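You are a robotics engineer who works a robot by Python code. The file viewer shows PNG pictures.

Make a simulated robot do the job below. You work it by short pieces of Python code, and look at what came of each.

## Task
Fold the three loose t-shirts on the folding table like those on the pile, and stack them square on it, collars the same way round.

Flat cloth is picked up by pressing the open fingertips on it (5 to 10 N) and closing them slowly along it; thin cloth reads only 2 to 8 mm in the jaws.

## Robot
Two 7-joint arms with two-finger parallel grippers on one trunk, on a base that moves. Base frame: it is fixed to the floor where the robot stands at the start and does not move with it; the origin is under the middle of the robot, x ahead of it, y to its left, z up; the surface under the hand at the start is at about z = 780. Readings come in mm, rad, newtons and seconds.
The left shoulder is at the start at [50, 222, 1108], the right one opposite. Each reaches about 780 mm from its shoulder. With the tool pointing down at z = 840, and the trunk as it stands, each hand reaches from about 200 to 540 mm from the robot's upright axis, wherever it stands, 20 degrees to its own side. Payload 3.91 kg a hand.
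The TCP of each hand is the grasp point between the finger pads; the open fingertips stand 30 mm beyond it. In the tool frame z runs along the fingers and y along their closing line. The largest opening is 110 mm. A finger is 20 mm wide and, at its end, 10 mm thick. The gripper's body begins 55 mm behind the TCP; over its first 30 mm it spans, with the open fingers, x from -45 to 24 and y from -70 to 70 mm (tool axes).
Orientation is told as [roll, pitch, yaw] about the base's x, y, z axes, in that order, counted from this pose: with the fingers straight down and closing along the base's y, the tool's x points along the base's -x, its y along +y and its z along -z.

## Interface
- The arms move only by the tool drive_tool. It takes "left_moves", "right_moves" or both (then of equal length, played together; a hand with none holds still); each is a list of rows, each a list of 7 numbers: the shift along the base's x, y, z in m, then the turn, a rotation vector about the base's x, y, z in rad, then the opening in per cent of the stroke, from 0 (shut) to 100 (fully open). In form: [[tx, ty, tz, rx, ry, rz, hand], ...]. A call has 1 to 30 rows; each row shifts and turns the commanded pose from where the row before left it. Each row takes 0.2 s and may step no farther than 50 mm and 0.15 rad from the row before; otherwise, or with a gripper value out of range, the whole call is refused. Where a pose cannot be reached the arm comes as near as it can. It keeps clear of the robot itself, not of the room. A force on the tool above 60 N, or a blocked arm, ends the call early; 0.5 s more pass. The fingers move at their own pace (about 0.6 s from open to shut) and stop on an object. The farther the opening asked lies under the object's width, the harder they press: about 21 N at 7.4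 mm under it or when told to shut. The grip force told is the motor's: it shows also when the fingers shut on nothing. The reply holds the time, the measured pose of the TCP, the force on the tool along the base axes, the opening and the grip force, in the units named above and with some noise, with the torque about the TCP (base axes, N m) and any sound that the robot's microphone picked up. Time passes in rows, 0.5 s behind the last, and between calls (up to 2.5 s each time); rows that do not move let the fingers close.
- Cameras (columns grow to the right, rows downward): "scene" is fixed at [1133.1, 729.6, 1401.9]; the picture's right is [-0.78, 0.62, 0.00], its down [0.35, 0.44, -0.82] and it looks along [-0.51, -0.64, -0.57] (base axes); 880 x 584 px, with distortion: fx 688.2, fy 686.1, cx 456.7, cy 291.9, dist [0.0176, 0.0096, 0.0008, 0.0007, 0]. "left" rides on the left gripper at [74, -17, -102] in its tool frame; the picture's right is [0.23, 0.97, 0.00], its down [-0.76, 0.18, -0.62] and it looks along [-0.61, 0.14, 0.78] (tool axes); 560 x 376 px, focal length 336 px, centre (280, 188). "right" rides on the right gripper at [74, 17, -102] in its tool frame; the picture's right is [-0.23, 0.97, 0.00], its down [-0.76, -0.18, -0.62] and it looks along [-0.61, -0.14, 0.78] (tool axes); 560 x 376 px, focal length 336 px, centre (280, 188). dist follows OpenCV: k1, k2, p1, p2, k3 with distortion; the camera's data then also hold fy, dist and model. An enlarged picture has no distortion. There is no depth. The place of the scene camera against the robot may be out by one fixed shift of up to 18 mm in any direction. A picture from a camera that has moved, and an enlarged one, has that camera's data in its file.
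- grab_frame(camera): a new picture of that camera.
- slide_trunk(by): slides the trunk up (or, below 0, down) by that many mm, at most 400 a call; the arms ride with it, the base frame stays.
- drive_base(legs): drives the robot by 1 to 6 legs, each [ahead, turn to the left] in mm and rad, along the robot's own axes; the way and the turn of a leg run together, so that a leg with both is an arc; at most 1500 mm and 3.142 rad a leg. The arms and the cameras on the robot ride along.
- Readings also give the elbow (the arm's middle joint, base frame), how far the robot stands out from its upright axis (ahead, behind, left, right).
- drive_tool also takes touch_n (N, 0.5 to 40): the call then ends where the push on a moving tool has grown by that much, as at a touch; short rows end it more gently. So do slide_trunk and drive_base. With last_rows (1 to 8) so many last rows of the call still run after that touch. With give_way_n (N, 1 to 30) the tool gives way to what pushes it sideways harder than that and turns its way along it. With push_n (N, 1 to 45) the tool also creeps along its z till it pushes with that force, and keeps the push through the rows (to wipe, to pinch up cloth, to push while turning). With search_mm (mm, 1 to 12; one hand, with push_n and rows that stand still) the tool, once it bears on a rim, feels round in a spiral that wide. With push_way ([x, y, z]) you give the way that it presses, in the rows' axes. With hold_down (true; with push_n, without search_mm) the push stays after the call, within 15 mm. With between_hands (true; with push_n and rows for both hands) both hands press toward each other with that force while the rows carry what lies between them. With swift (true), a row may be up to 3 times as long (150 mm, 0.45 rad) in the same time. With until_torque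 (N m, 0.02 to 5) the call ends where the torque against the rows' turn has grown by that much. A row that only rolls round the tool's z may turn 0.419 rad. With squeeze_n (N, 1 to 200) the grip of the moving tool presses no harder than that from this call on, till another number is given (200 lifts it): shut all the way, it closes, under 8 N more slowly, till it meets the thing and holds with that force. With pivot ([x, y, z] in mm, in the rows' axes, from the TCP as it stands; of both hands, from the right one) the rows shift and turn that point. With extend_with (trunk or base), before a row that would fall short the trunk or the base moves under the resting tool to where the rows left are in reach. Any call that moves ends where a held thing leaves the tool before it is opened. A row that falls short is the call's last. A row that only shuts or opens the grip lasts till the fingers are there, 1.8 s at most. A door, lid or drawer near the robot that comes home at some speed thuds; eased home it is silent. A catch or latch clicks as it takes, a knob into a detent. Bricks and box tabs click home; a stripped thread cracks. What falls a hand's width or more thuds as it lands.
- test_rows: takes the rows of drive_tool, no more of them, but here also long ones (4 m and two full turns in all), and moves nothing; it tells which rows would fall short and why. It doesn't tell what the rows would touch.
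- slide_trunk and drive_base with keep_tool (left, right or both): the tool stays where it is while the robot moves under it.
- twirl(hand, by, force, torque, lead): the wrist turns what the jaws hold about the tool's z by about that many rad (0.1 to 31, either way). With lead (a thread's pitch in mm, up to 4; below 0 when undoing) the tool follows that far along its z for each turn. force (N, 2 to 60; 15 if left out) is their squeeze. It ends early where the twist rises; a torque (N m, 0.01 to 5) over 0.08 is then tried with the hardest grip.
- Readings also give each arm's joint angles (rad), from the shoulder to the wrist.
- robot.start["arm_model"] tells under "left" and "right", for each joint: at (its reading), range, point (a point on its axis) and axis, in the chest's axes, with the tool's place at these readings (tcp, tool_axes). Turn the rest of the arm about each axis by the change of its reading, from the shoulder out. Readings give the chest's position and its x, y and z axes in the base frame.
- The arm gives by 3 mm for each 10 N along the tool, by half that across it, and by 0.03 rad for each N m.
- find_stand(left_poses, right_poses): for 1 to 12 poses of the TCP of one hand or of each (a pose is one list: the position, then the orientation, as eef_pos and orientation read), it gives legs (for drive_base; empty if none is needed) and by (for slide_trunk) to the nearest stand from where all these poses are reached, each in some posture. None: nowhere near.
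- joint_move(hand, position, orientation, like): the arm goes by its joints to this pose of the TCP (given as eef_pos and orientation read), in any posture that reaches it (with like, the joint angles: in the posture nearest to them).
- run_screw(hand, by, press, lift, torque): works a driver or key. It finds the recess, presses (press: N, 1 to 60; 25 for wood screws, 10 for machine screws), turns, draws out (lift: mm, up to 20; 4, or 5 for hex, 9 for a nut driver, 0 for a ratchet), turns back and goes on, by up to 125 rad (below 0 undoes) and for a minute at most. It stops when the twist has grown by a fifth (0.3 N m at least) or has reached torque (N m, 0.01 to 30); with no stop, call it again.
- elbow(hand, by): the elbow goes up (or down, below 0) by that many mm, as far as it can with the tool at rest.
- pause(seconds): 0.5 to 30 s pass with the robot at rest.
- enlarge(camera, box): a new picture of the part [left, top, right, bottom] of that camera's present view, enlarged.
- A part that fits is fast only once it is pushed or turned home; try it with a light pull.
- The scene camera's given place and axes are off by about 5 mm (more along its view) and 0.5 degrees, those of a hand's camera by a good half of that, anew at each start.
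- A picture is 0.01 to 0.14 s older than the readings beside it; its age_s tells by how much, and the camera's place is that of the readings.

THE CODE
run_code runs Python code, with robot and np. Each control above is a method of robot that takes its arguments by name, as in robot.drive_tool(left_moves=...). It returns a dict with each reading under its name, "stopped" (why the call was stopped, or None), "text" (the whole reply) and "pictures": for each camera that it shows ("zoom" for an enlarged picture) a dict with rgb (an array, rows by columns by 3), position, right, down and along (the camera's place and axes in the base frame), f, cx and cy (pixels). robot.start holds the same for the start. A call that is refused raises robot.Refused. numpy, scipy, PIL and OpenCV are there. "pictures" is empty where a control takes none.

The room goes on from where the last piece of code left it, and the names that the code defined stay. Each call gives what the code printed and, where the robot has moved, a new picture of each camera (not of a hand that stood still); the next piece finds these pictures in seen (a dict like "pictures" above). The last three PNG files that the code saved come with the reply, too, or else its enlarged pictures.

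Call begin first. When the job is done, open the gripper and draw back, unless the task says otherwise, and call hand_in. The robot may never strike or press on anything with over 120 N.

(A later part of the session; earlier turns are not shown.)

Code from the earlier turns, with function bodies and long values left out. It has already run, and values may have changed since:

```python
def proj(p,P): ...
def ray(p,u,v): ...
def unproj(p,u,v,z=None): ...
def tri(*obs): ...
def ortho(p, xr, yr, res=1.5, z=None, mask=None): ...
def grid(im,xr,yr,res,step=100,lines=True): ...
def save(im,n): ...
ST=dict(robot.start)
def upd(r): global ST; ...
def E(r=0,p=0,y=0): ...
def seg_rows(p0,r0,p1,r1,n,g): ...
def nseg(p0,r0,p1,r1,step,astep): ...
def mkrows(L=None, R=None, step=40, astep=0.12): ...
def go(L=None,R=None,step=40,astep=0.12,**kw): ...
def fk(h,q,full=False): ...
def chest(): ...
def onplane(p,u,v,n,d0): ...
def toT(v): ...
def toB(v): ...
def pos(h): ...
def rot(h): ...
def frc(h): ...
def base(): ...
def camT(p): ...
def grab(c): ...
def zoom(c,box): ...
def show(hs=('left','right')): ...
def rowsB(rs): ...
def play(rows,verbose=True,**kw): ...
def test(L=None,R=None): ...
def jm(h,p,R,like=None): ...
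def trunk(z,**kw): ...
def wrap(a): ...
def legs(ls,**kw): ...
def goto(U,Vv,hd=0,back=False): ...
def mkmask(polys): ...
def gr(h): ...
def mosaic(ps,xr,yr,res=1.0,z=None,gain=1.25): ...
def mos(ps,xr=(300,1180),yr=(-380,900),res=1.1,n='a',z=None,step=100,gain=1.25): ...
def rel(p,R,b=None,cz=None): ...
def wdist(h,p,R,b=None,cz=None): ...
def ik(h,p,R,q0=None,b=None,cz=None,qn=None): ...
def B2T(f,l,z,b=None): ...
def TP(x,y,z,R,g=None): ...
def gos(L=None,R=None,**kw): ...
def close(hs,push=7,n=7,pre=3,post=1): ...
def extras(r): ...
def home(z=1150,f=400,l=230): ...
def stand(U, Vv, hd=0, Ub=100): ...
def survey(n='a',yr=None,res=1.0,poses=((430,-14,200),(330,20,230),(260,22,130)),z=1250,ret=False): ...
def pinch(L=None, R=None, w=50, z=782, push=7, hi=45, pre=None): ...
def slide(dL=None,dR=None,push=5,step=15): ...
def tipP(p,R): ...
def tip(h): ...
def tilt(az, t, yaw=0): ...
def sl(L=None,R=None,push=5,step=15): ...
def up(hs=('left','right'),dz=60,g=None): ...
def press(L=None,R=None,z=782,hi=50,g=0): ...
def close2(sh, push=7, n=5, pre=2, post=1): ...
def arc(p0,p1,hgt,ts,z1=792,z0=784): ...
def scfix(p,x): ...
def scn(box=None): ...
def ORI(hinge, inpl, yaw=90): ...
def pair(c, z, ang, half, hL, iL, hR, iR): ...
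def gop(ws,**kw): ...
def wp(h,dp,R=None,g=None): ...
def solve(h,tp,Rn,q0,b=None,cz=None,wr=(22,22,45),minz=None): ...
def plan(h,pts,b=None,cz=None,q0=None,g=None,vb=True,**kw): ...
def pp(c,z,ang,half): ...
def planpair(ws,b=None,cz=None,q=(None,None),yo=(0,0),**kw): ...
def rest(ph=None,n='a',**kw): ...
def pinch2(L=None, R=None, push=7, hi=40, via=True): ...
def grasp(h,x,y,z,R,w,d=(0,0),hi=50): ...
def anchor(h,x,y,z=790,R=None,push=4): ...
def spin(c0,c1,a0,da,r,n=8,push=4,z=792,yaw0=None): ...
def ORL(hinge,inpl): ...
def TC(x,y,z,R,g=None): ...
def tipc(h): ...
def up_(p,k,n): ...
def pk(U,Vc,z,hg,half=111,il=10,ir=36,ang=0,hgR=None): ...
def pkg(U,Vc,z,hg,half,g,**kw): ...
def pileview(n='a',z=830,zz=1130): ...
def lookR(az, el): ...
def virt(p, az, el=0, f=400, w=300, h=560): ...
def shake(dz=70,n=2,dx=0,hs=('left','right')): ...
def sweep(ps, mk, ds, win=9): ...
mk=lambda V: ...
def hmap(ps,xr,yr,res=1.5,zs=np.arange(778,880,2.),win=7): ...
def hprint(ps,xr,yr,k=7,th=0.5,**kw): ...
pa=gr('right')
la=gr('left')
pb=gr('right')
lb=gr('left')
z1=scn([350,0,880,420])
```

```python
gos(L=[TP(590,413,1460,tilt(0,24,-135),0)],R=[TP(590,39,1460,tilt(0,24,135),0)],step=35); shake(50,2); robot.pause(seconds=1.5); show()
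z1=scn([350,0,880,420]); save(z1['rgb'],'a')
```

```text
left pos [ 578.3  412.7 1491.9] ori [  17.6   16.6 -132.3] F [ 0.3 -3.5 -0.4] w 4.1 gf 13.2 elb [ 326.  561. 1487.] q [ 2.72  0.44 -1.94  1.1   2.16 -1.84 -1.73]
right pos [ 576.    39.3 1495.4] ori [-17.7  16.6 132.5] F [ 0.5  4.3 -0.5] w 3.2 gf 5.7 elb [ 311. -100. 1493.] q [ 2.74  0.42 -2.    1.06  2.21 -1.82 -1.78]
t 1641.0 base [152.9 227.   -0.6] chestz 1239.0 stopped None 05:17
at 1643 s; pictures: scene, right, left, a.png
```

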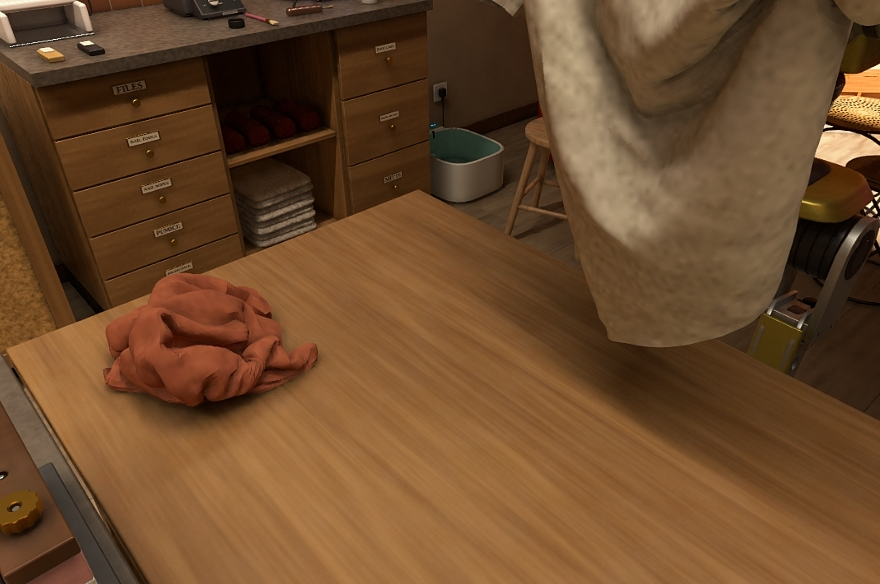

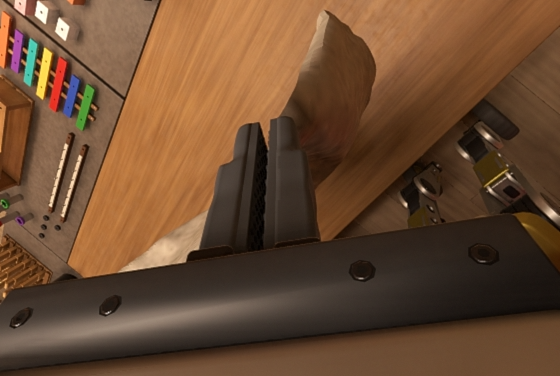

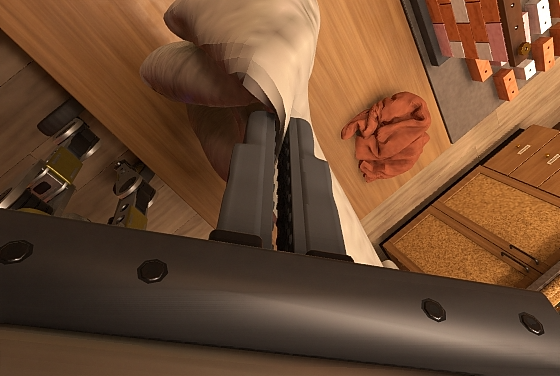

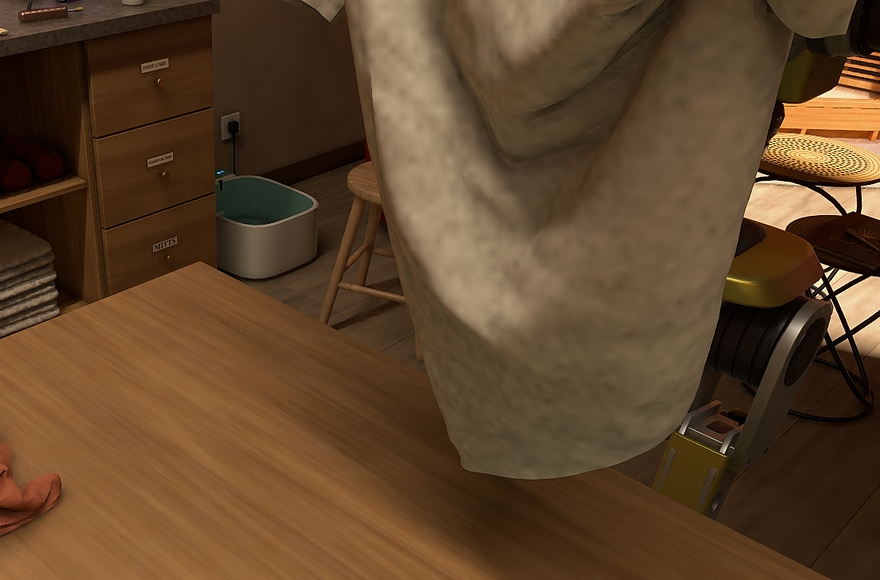

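```python
gos(L=[TP(570,404,1460,tilt(0,22,-105),0)],R=[TP(570,48,1460,tilt(0,22,105),0)],step=35)
legs([[-55,0]]); goto(98,460,-45,back=True); show()
HALF=178
def laypts(cs,b,cz,q=(None,None),tl=None,vb=True):
    L=[];R=[]
    for (U,V,z,ang) in cs:
        pl,pr=pp((U,V),z,ang,HALF); out=[]
        for p,sg,yo in ((pl,1,-190),(pr,-1,10)):
            s=B2T(50,222*sg,cz,b); d=np.array(p)-s; az=np.degrees(np.arctan2(d[1],d[0])); r=np.hypot(d[0],d[1])
            t=float(np.clip((r-450)/5.5,5,62)); out.append((p,tilt(az,t,ang+yo)))
        L.append(out[0]); R.append(out[1])
    a,ql=plan('left',L,b,cz,q[0],g=0,vb=vb); c,qr=plan('right',R,b,cz,q[1],g=0,vb=vb); return a,c,(ql,qr)
a,c,q=laypts([(560,110,1460,35),(690,85,1420,12),(700,95,1365,8),(715,200,1265,3),(730,330,1135,0)],base(),1240)
```

```text
left pos [ 511.8  299.4 1490. ] ori [  21.3    5.3 -148.2] F [-0.7 -1.   0.2] w 3.9 gf 13.3 elb [ 444.  582. 1495.] q [ 2.78  0.43 -2.    1.14  2.25 -1.85 -1.18]
right pos [ 264.5   42.2 1490.8] ori [-21.3   5.8  59.6] F [1.3 0.7 0.7] w 2.3 gf 3.2 elb [ -23.  123. 1497.] q [ 2.79  0.41 -2.06  1.12  2.29 -1.82 -1.24]
t 1653.3 base [ 98.7 457.7 -44.8] chestz 1239.6 stopped None 05:19
  left [ 706.  212. 1460.] err 0 dev [-17.   7.  -0.] q [ 2.4  0.3 -1.7  0.5  1.7 -1.6 -1.7]
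  left [ 864.  122. 1420.] err 0 dev [-14.  16.  -0.] q [ 2.   0.3 -1.7  0.5  1.4 -0.8 -2.1]
  left [ 876.  120. 1365.] err 0 dev [-9. 12. -0.] q [ 2.   0.3 -1.7  0.5  1.4 -0.8 -2.1]
  left [ 893.  209. 1265.] err 0 dev [ 0.  0. -0.] q [ 1.9  0.5 -1.7  0.6  1.5 -1.1 -2.4]
  left [ 908.  330. 1135.] err 0 dev [ 0. -0.  0.] q [ 1.8  0.9 -1.7  1.   1.3 -1.1 -2.3]
  right [ 414.    8. 1460.] err 0 dev [17. -4. -0.] q [ 2.4  0.1 -1.7  0.5  2.  -1.8 -1.1]
  right [ 516.   48. 1420.] err 0 dev [ 8. -8. -0.] q [ 2.3 -0.1 -1.7  0.5  2.  -1.5 -0.5]
  right [ 524.   70. 1365.] err 0 dev [ 2. -3. -0.] q [ 2.2 -0.1 -1.7  0.5  2.  -1.6 -0.4]
  right [ 537.  191. 1265.] err 0 dev [-0.  0. -0.] q [ 2.2 -0.1 -1.7  1.   2.  -1.4  0.1]
  right [ 552.  330. 1135.] err 0 dev [-0.  0. -0.] q [ 2.  -0.3 -1.7  1.2  1.8 -1.1  0.6]
at 1653 s; pictures: scene, right, left
```

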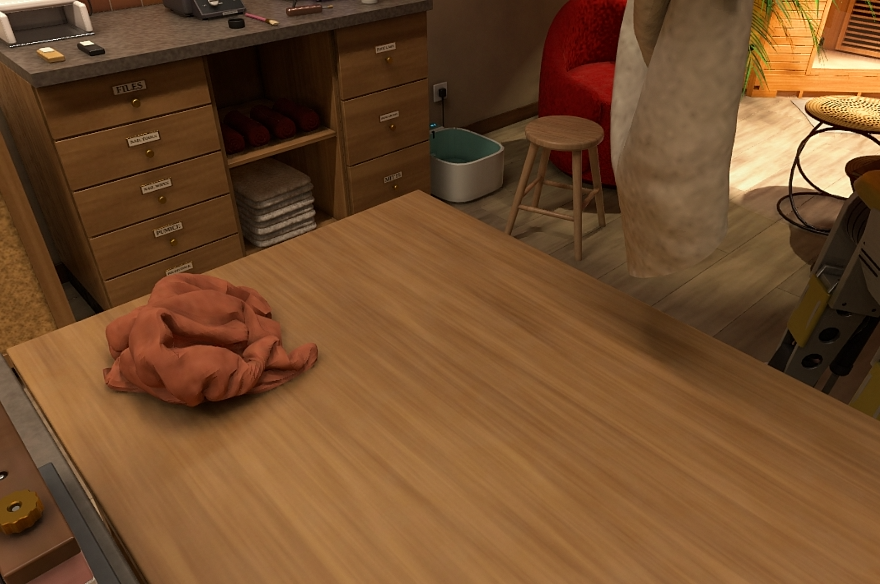

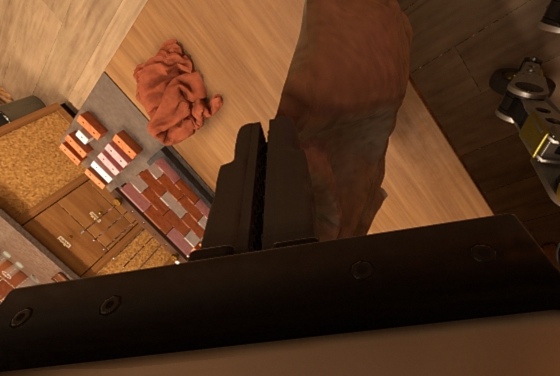

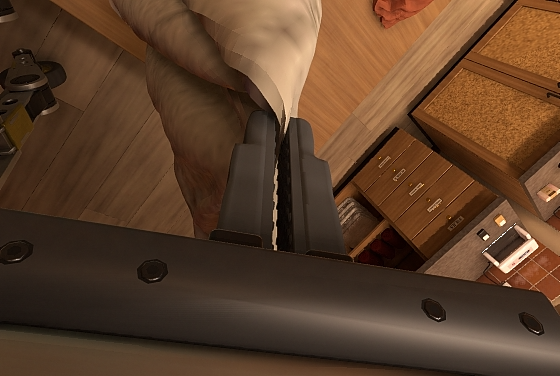

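```python
gos(L=a[:2],R=c[:2],step=25); robot.pause(seconds=1.5); show()
z1=scn([250,0,700,430]); save(z1['rgb'],'a')
```

```text
left pos [ 841.2  142.  1441.1] ori [  64.7   46.5 -147.6] F [-0.7 -0.  -1.2] w 3.9 gf 12.8 elb [ 510.  440. 1379.] q [ 2.1   0.25 -2.    0.34  1.76 -0.71 -2.18]
right pos [ 499.7   56.  1451.5] ori [-26.4 -24.5  28.1] F [ 1.8  0.6 -0.3] w 2.3 gf 3.1 elb [ 169.  164. 1440.] q [ 2.37 -0.16 -2.04  0.33  2.32 -1.52 -0.65]
t 1659.9 base [ 98.6 457.7 -44.8] chestz 1239.2 stopped None 05:20
at 1662 s; pictures: scene, right, left, a.png
```

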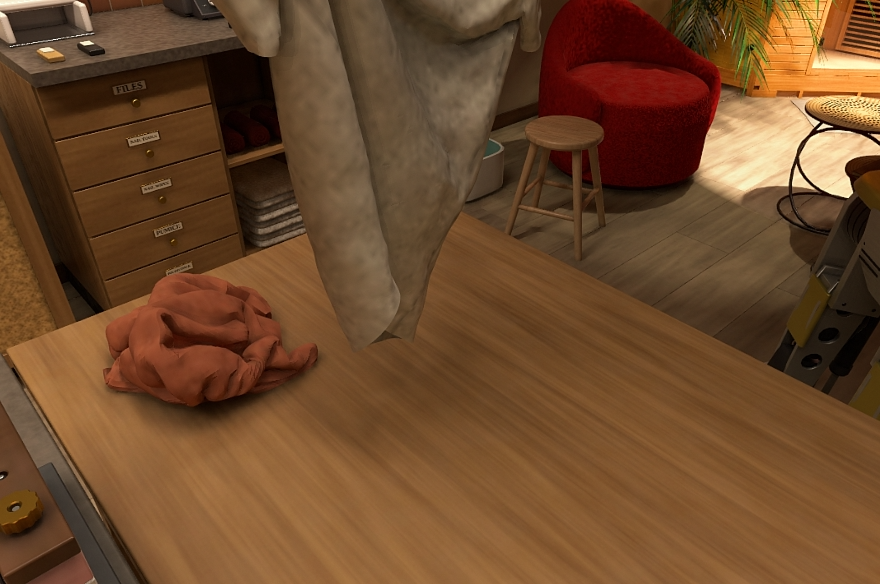

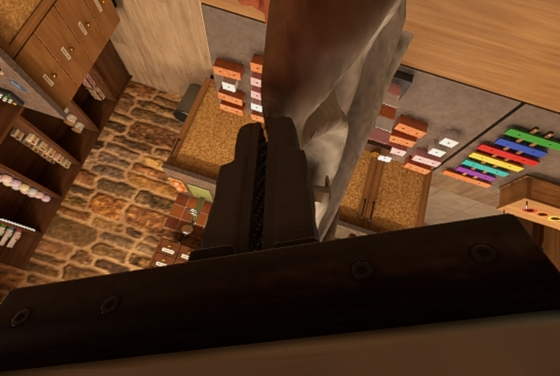

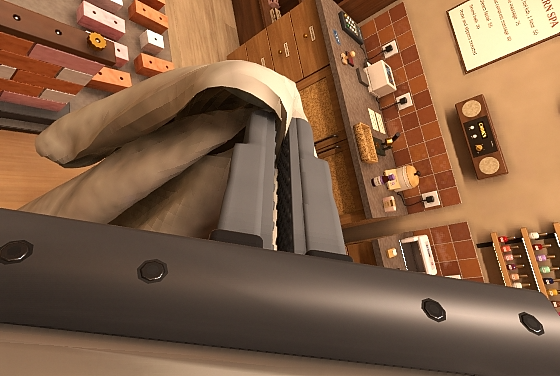

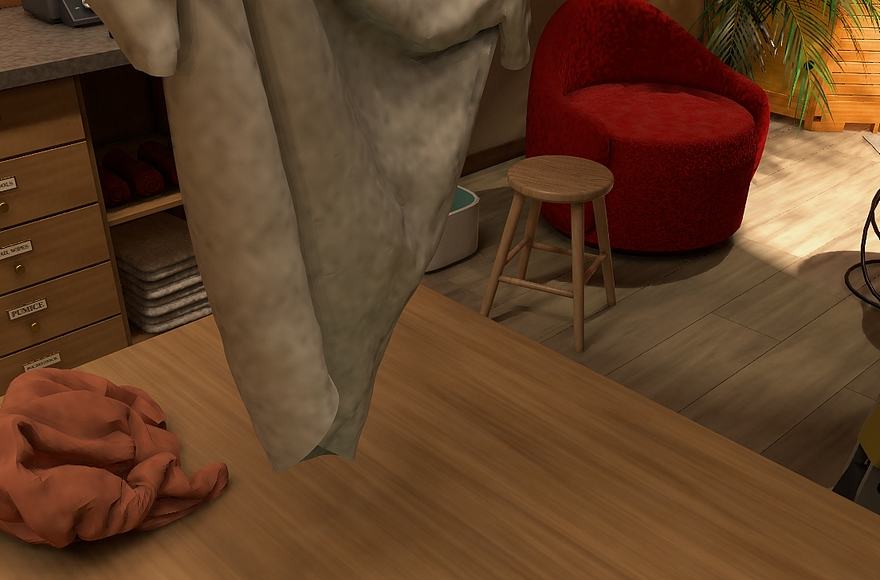

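```python
def hangp(c,z,ang,half,yl,yr,t=24):
    pl,pr=pp(c,z,ang,half); return TP(*pl,tilt(ang-90,t,ang+yl),0),TP(*pr,tilt(ang-90,t,ang+yr),0)
gos(L=[a[0]],R=[c[0]],step=30)
gop([hangp((420,140),1440,45,176,-195,15),hangp((420,140),1440,45,172,-240,60),hangp((420,140),1440,45,168,-282,102)],step=30,astep=0.15)
shake(60,2); robot.pause(seconds=1); show()
z1=scn([400,0,850,330]); save(z1['rgb'],'a')
```

```text
left pos [ 532.1  268.9 1475. ] ori [ -5.1  23.6 122.3] F [-1.8 -0.8 -0.7] w 3.5 gf 20.9 elb [ 474.  553. 1471.] q [ 2.6   0.44 -1.78  1.12  2.04 -1.86 -2.66]
right pos [ 292.    29.3 1470.5] ori [  5.2  23.4 148.2] F [ 1.2  1.1 -0.6] w 2.6 gf 4.1 elb [   4.   87. 1473.] q [ 2.6   0.44 -1.79  1.13  2.05 -1.85 -2.65]
t 1673.0 base [ 98.7 457.7 -44.8] chestz 1238.8 stopped None 05:23
at 1674 s; pictures: scene, right, left, a.png
```

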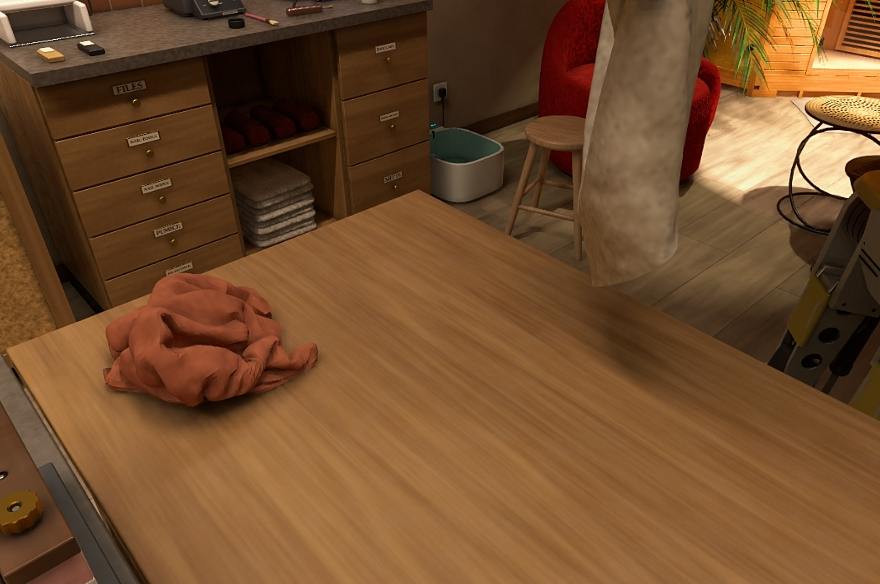

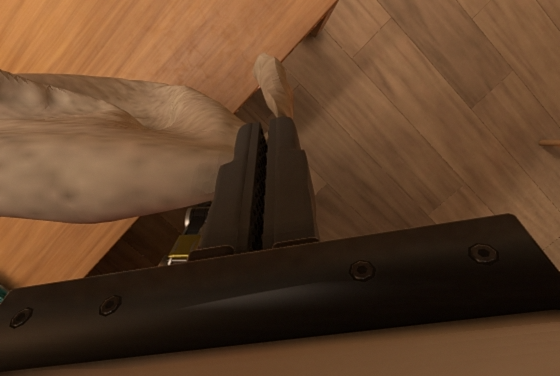

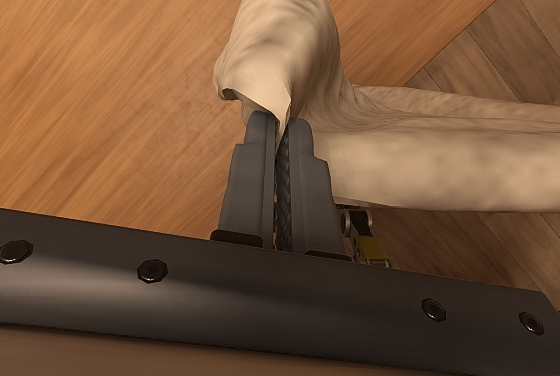

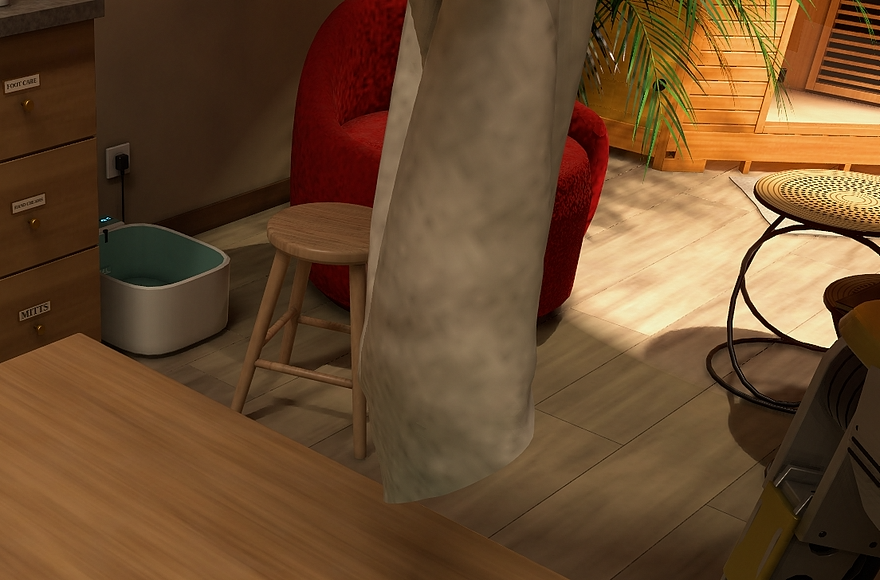

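```python
HALF=174
def laypts(cs,b,cz,q=(None,None),yos=(-215,45),vb=True):
    L=[];R=[]
    for (U,V,z,ang) in cs:
        pl,pr=pp((U,V),z,ang,HALF); out=[]
        for p,sg,yo in ((pl,1,yos[0]),(pr,-1,yos[1])):
            s=B2T(50,222*sg,cz,b); d=np.array(p)-s; az=np.degrees(np.arctan2(d[1],d[0])); r=np.hypot(d[0],d[1])
            t=float(np.clip((r-450)/5.5,5,62)); out.append((p,tilt(az,t,ang+yo)))
        L.append(out[0]); R.append(out[1])
    a,ql=plan('left',L,b,cz,q[0],g=0,vb=vb); c,qr=plan('right',R,b,cz,q[1],g=0,vb=vb); return a,c,(ql,qr)
a,c,q=laypts([(560,110,1450,35),(695,80,1410,10),(705,95,1365,6),(720,200,1265,2),(730,330,1140,0)],base(),1240)
gos(L=a[:2],R=c[:2],step=25); robot.pause(seconds=1); z1=scn([250,0,700,430]); save(z1['rgb'],'a')
gos(L=a[2:],R=c[2:],step=25); show()
```

```text
left [ 703.  210. 1450.] err 0 dev [-11.  12.   0.] q [ 2.3  0.3 -1.7  0.5  1.7 -1.7 -2.2]
  left [ 866.  110. 1410.] err 0 dev [-5. 21. -0.] q [ 2.   0.3 -1.7  0.5  1.4 -0.7 -2.5]
  left [ 878.  113. 1365.] err 0 dev [-3. 16. -0.] q [ 2.   0.3 -1.7  0.5  1.4 -0.7 -2.6]
  left [ 894.  206. 1265.] err 0 dev [ 0.  0. -0.] q [ 1.9  0.5 -1.7  0.5  1.5 -1.1 -2.8]
  left [ 904.  330. 1140.] err 0 dev [-0. -0.  0.] q [ 1.8  0.9 -1.7  1.   1.3 -1.1 -2.8]
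  right [ 417.   10. 1450.] err 0 dev [15.  5. -0.] q [ 2.4  0.1 -1.7  0.5  2.  -1.8 -1.7]
  right [ 524.   50. 1410.] err 0 dev [10. -2. -0.] q [ 2.3 -0.1 -1.7  0.5  2.  -1.5 -1.1]
  right [ 532.   77. 1365.] err 0 dev [ 3. -1. -0.] q [ 2.2 -0.1 -1.7  0.5  2.  -1.6 -1. ]
  right [ 546.  194. 1265.] err 0 dev [-0.  0. -0.] q [ 2.2 -0.1 -1.7  0.9  2.  -1.4 -0.5]
  right [ 556.  330. 1140.] err 0 dev [-0.  0. -0.] q [ 2.  -0.3 -1.7  1.2  1.8 -1.1 -0.1]
left pos [ 884.8  338.5 1170.4] ori [-10.4  37.6 141.7] F [-0.7  0.4 -0.9] w 3.3 gf 21.3 elb [ 574.  593. 1322.] q [ 2.03  0.84 -2.16  1.03  1.56 -0.95 -2.73]
right pos [ 545.7  329.8 1172.2] ori [-15.4 -18.3  47.6] F [ 0.5 -0.3 -0.8] w 2.0 gf 3.1 elb [ 215.  192. 1401.] q [ 2.22 -0.33 -1.95  1.2   2.18 -0.96 -0.18]
t 1684.1 base [ 98.7 457.7 -44.8] chestz 1239.0 stopped None 05:24
at 1684 s; pictures: scene, right, left, a.png
```

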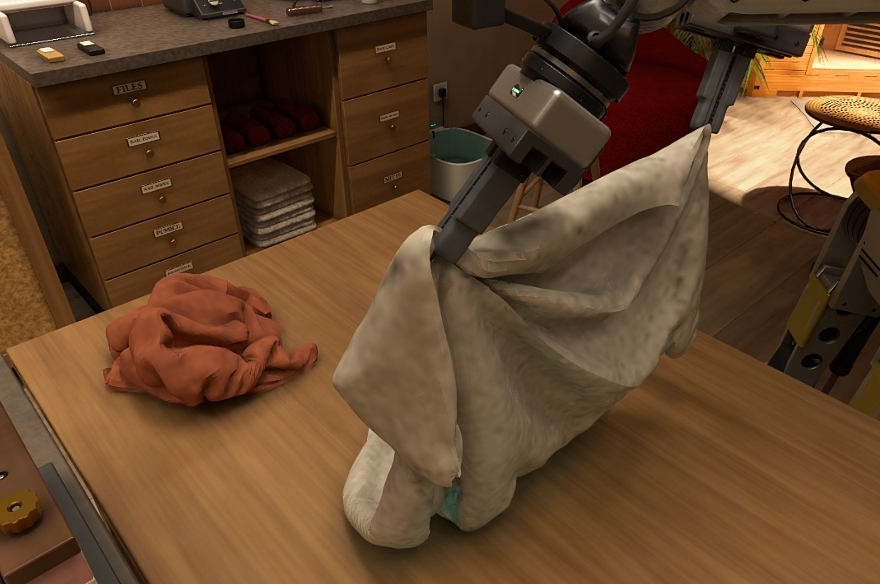

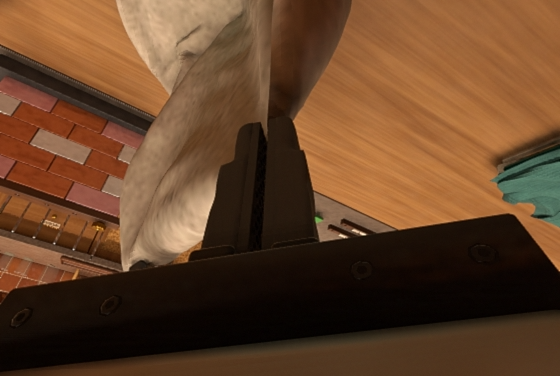

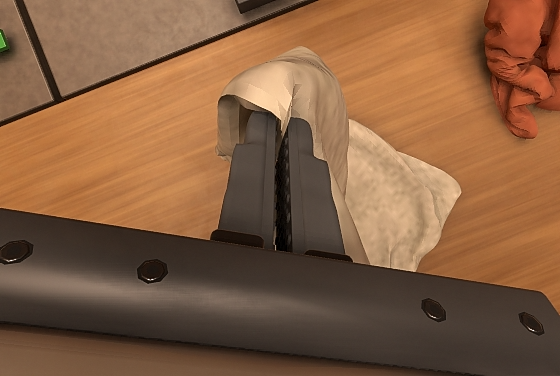

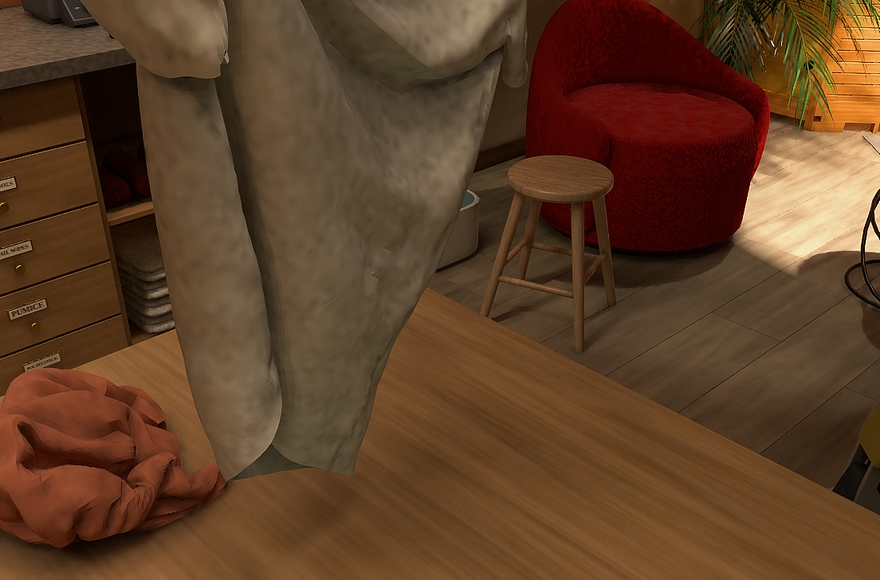

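```python
def relay(cs,yos=(-205,35),step=22,vb=False):
    a,c,q=laypts(cs,base(),ST['chest position'][2],yos=yos,vb=vb); gos(L=a,R=c,step=step)
legs([[0,15]],keep_tool='both'); trunk(1130,keep_tool='both')
relay([(730,440,1035,0)])
legs([[0,20],[55,0]],keep_tool='both'); trunk(1060,keep_tool='both'); show()
```

```text
> cut short: leg 1
  > left hand out of reach, approached as far as the arm can: row 1
  > cut short: leg 1
  > left hand out of reach, approached as far as the arm can: row 1
left pos [ 886.   445.6 1064.6] ori [ -7.7  39.4 152.4] F [-1.5 -0.3  0.2] w 3.3 gf 21.6 elb [ 510.  604. 1183.] q [ 1.72  0.22 -1.75  0.41  1.58 -0.97 -3.01]
right pos [ 543.9  433.3 1067.1] ori [ -5.8 -20.8  36.2] F [ 0.6 -0.2 -0.9] w 2.0 gf 3.0 elb [ 308.  188. 1318.] q [ 2.24 -0.06 -1.99  1.52  2.05 -0.96  0.48]
t 1699.1 base [100.9 458.6 -18.9] chestz 1142.3 stopped None 05:26
at 1699 s; pictures: scene, right, left
```

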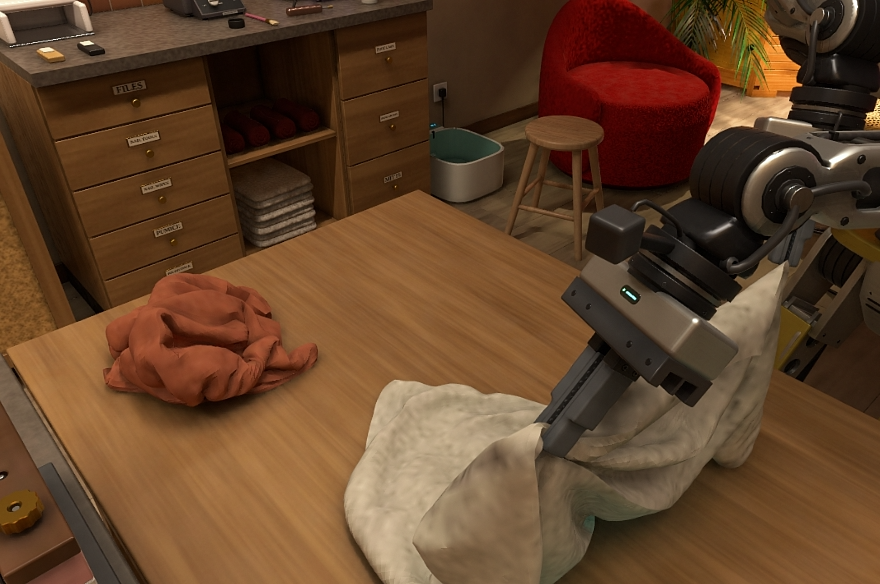

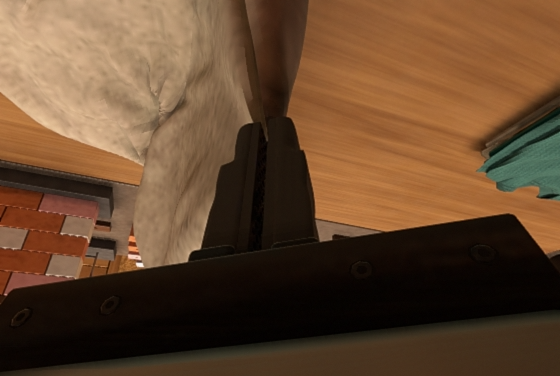

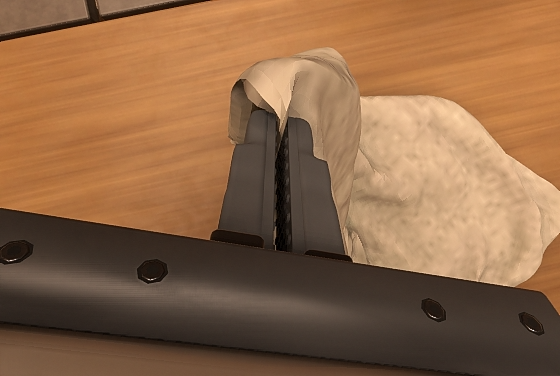

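```python
relay([(730,470,1015,0)],yos=(-175,30))
legs([[60,0]],keep_tool='both'); trunk(1060,keep_tool='both'); legs([[0,15]],keep_tool='both'); show()
relay([(730,580,905,0)],yos=(-175,25),vb=True); show()
```

```text
left pos [ 882.4  475.5 1042.3] ori [  20.    43.3 -166.7] F [-0.6 -1.2  0.2] w 3.3 gf 21.3 elb [ 509.  671. 1134.] q [ 1.83  0.17 -1.71  0.75  1.46 -0.95 -2.3 ]
right pos [ 549.1  466.8 1044.9] ori [ -1.4 -15.6  30.4] F [ 0.6 -0.9 -0.6] w 2.0 gf 2.9 elb [ 393.  184. 1275.] q [ 2.41  0.12 -1.93  1.67  2.2  -1.16  0.75]
t 1708.8 base [153.8 442.5  -3.8] chestz 1059.3 stopped None 05:28
  left [904. 580. 905.] err 0 dev [ 0. -0.  0.] q [ 1.6  0.4 -1.7  1.   1.3 -0.9 -2.3]
  right [556. 580. 905.] err 0 dev [-0.  0. -0.] q [ 1.9 -0.2 -1.7  1.4  1.8 -1.2  1. ]
left pos [883.5 581.3 936. ] ori [  11.2   42.5 -170.5] F [-1.1  0.3  0. ] w 3.2 gf 21.2 elb [ 504.  740. 1094.] q [ 1.71  0.42 -1.83  0.97  1.35 -0.83 -2.27]
right pos [552.  577.2 938.7] ori [  4.3 -11.3  24.6] F [1.1 0.1 0.3] w 2.0 gf 3.2 elb [ 434.  290. 1213.] q [ 2.18 -0.25 -2.    1.39  2.2  -1.02  0.9 ]
t 1711.1 base [153.8 442.5  -3.8] chestz 1058.9 stopped None 05:28
at 1711 s; pictures: scene, right, left
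```

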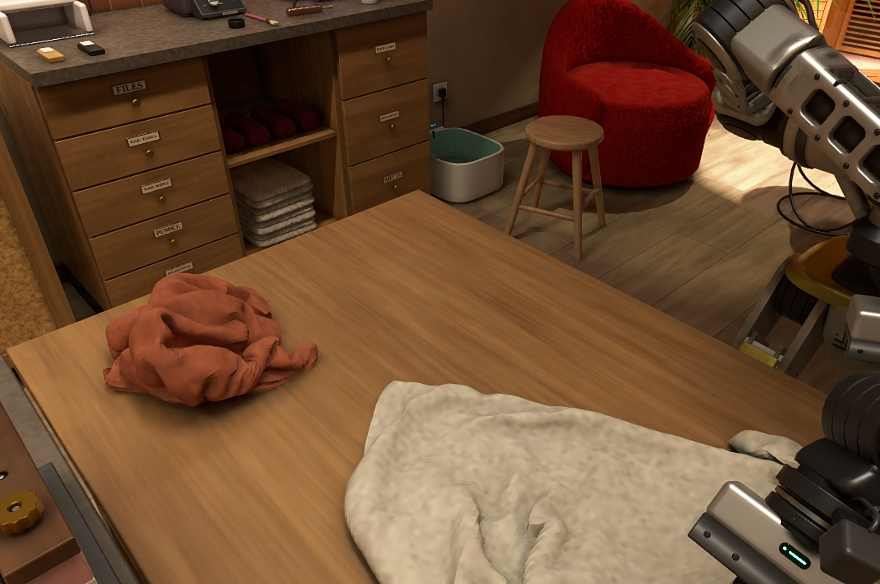

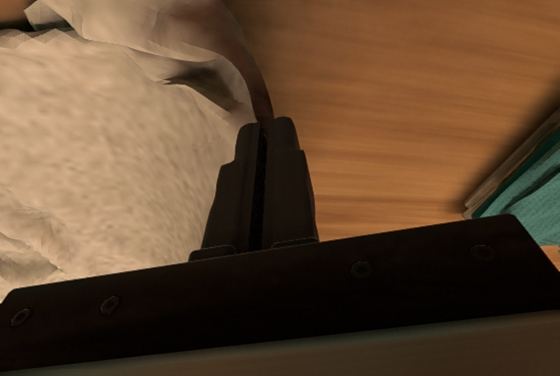

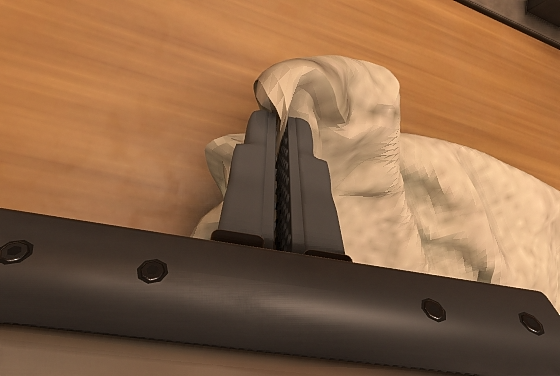

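```python
legs([[0,15]],keep_tool='both')
relay([(730,670,850,0),(730,735,842,0)],yos=(-175,20),vb=True); show()
relay([(730,725,825,0),(730,690,797,0)],yos=(-175,20),step=12)
go(L=[wp('left',[0,0,2],None,30),wp('left',[-20,0,90],None,50)],R=[wp('right',[0,0,2],None,30),wp('right',[0,0,90],None,50)],step=25)
rest(ph=False); legs([[0,-base()[2]]]); ps=survey(yr=(50,900),res=0.85,poses=((430,-8,200),(330,20,230),(280,18,110)))
```

```text
> cut short: leg 1
  left [904. 670. 850.] err 0 dev [-0. -0.  0.] q [ 1.5  0.3 -1.7  0.8  1.1 -0.7 -2.4]
  left [904. 735. 842.] err 0 dev [ 0.  0. -0.] q [ 1.5  0.3 -1.7  0.7  1.1 -0.6 -2.5]
  right [556. 670. 850.] err 0 dev [-0.  0. -0.] q [ 1.7 -0.2 -1.8  1.3  1.6 -1.1  1.3]
  right [556. 735. 842.] err 0 dev [-0. -0. -0.] q [ 1.6 -0.3 -1.7  1.2  1.3 -1.1  1.4]
left pos [880.  734.4 866.7] ori [  -0.6   49.8 -175. ] F [-0.9  0.2 -0.8] w 3.2 gf 20.9 elb [ 456.  779. 1042.] q [ 1.52  0.34 -1.8   0.73  1.22 -0.6  -2.47]
right pos [547.7 721.1 874.2] ori [ 18.7 -22.3  16.3] F [ 1.   0.2 -0.8] w 2.0 gf 3.1 elb [ 479.  370. 1125.] q [ 1.84 -0.34 -1.94  1.24  1.63 -0.83  1.41]
t 1716.7 base [157.  437.4   6.1] chestz 1060.8 stopped None 05:29
  > left hand out of reach, approached as far as the arm can: row 7 (row 7: joint 7 at its end (1 is at the shoulder); short by 5.0 mm and 0.052 rad)
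  > left hand out of reach, approached as far as the arm can: row 1 (row 1: joint 7 at its end (1 is at the shoulder); short by 14.0 mm and 0.14 rad)
  > left hand out of reach, approached as far as the arm can: row 1 (row 1: joint 7 at its end (1 is at the shoulder); short by 19.0 mm and 0.14 rad)
  > left hand out of reach, approached as far as the arm can: row 1 (row 1: joint 7 at its end (1 is at the shoulder); short by 23.0 mm and 0.14 rad)
at 1729 s; pictures: scene, right, left, a.png
```

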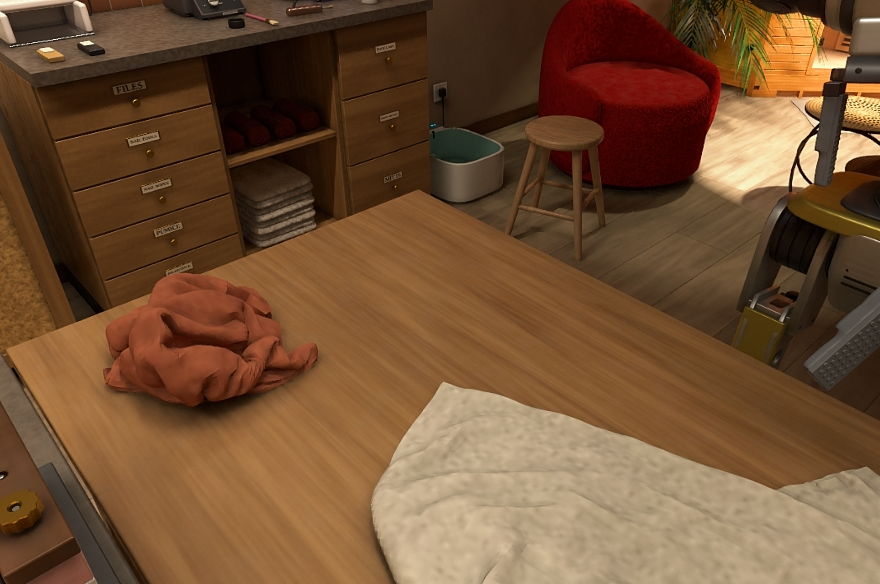

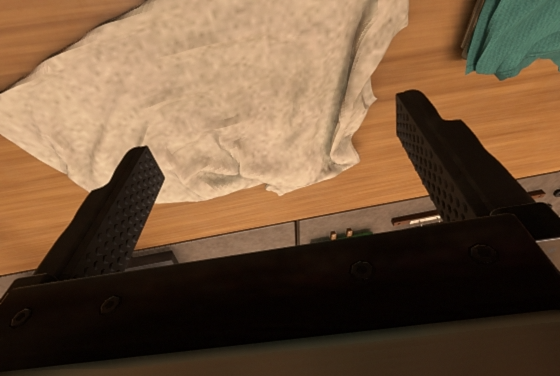

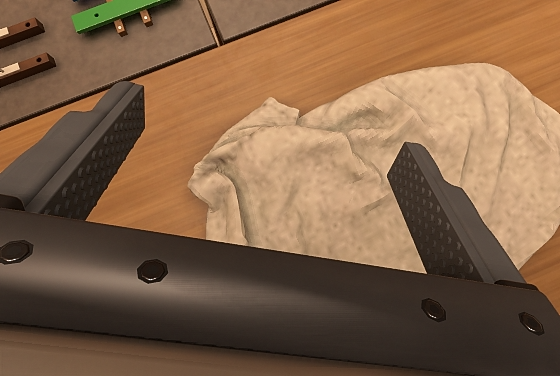

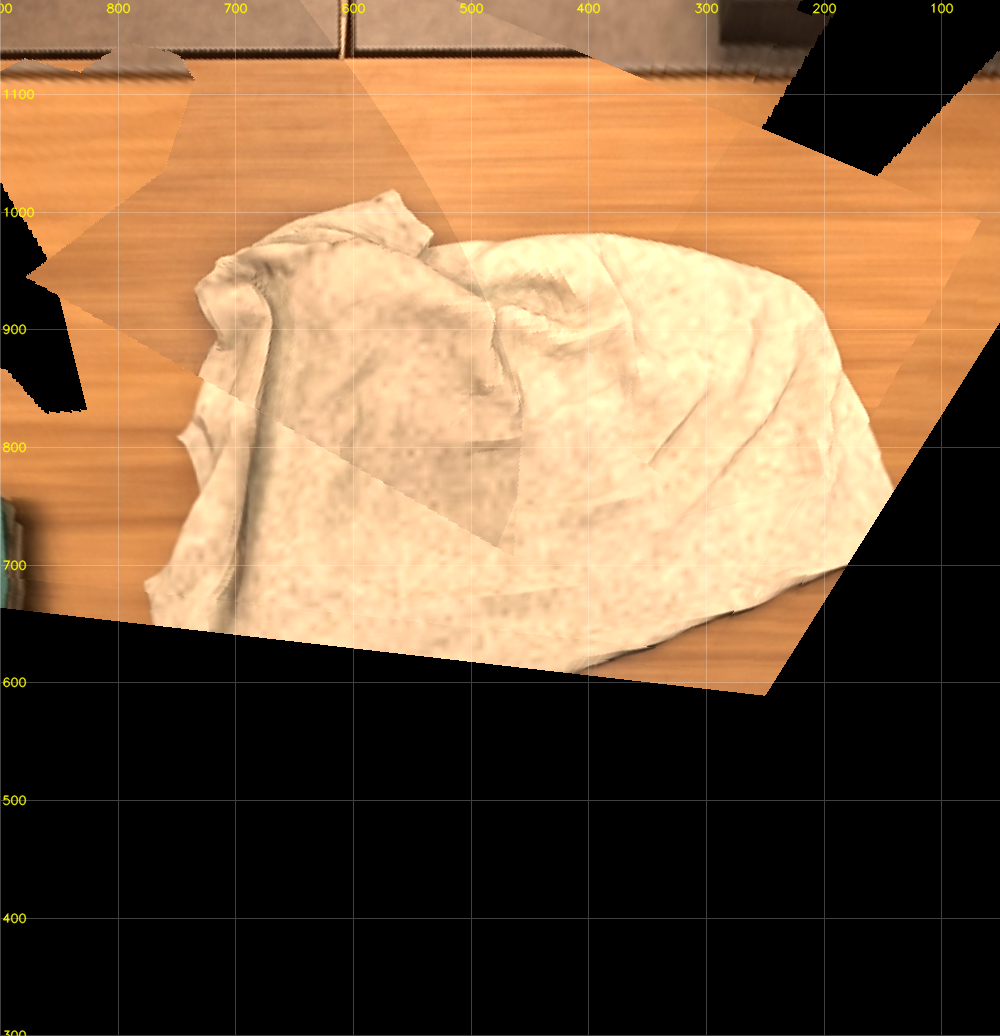

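```python
show()
hd=base()[2]
gos(L=[(B2T(430,250,1200),E(0,0,y),100) for y in (-170,-90,0)],R=[(B2T(400,-230,1200),E(0,0,hd),100)]*3,step=50,astep=0.15); show()
ps=survey(yr=(50,900),res=0.85,poses=((430,-8,200),(330,20,230),(280,18,110)))
```

```text
left pos [ 825.4  621.4 1159.5] ori [-14.8  45.3 138.1] F [-0.6  0.1 -0.5] w 109.8 gf 0.0 elb [ 450.  818. 1306.] q [ 1.87  0.62 -1.92  1.28  1.58 -0.69 -3.02]
right pos [ 559.3  508.3 1176.2] ori [  9.  -10.3   8.5] F [ 0.5 -0.2 -0.3] w 109.3 gf 0.0 elb [ 465.  196. 1383.] q [ 2.09  0.14 -1.74  1.62  1.96 -1.26  1.26]
t 1729.2 base [157.4 439.    0.1] chestz 1238.1 stopped None 05:31
left pos [ 588.   690.  1199.4] ori [-0.1  0.1  0.2] F [ 0.6  0.4 -0.1] w 109.8 gf 0.0 elb [ 360.  872. 1385.] q [ 2.38  0.83 -2.16  1.72  2.09 -1.56  0.74]
right pos [ 558.2  210.4 1201.1] ori [0.4 0.2 0.2] F [-0.8 -0.2 -0.1] w 109.3 gf 0.2 elb [ 369.   -4. 1354.] q [ 2.22  0.9  -1.88  1.85  2.01 -1.66  0.9 ]
t 1735.4 base [157.4 439.    0.1] chestz 1237.8 stopped None 05:31
at 1739 s; pictures: scene, right, left, a.png
```

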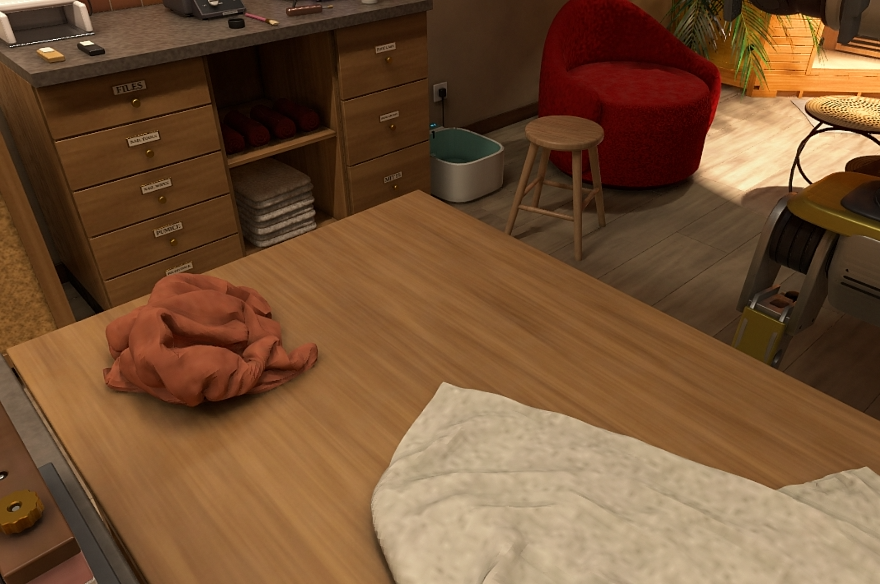

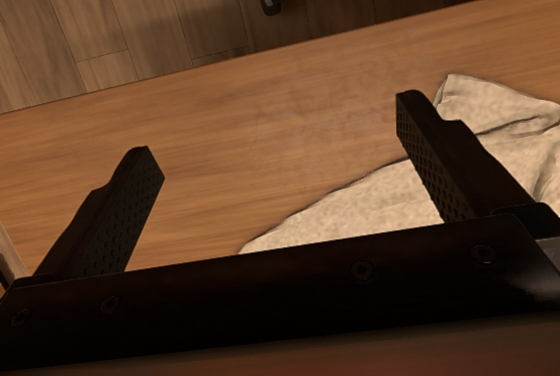

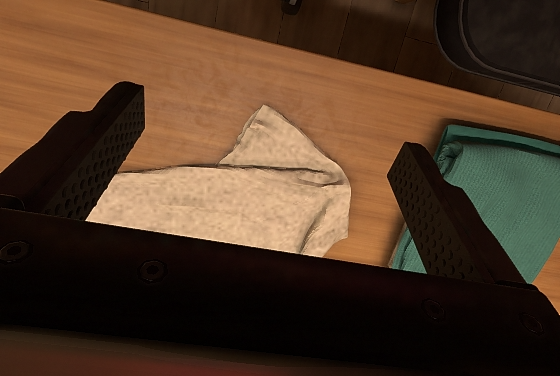

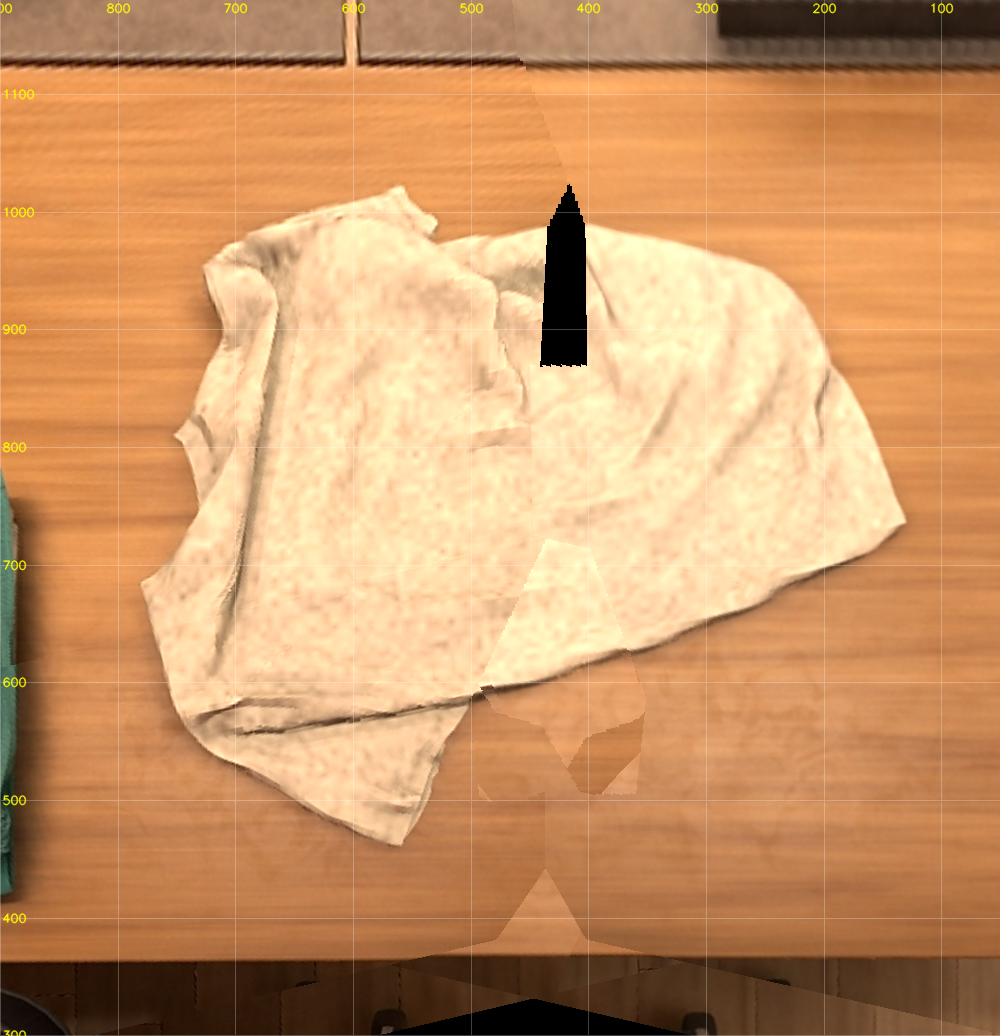

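```python
trunk(1100)
gos(R=[(np.array([560,60,1050]),tilt(20,25,20),100),TC(690,60,880,tilt(35,45,35),100)],step=50,astep=0.15)
z2=zoom('right',[130,0,430,200]); save(up_(z2,2,0),'a')
z1=scn([350,360,650,584]); save(z1['rgb'],'b')
```

```text
at 1743 s; pictures: scene, right, left, a.png, b.png
```

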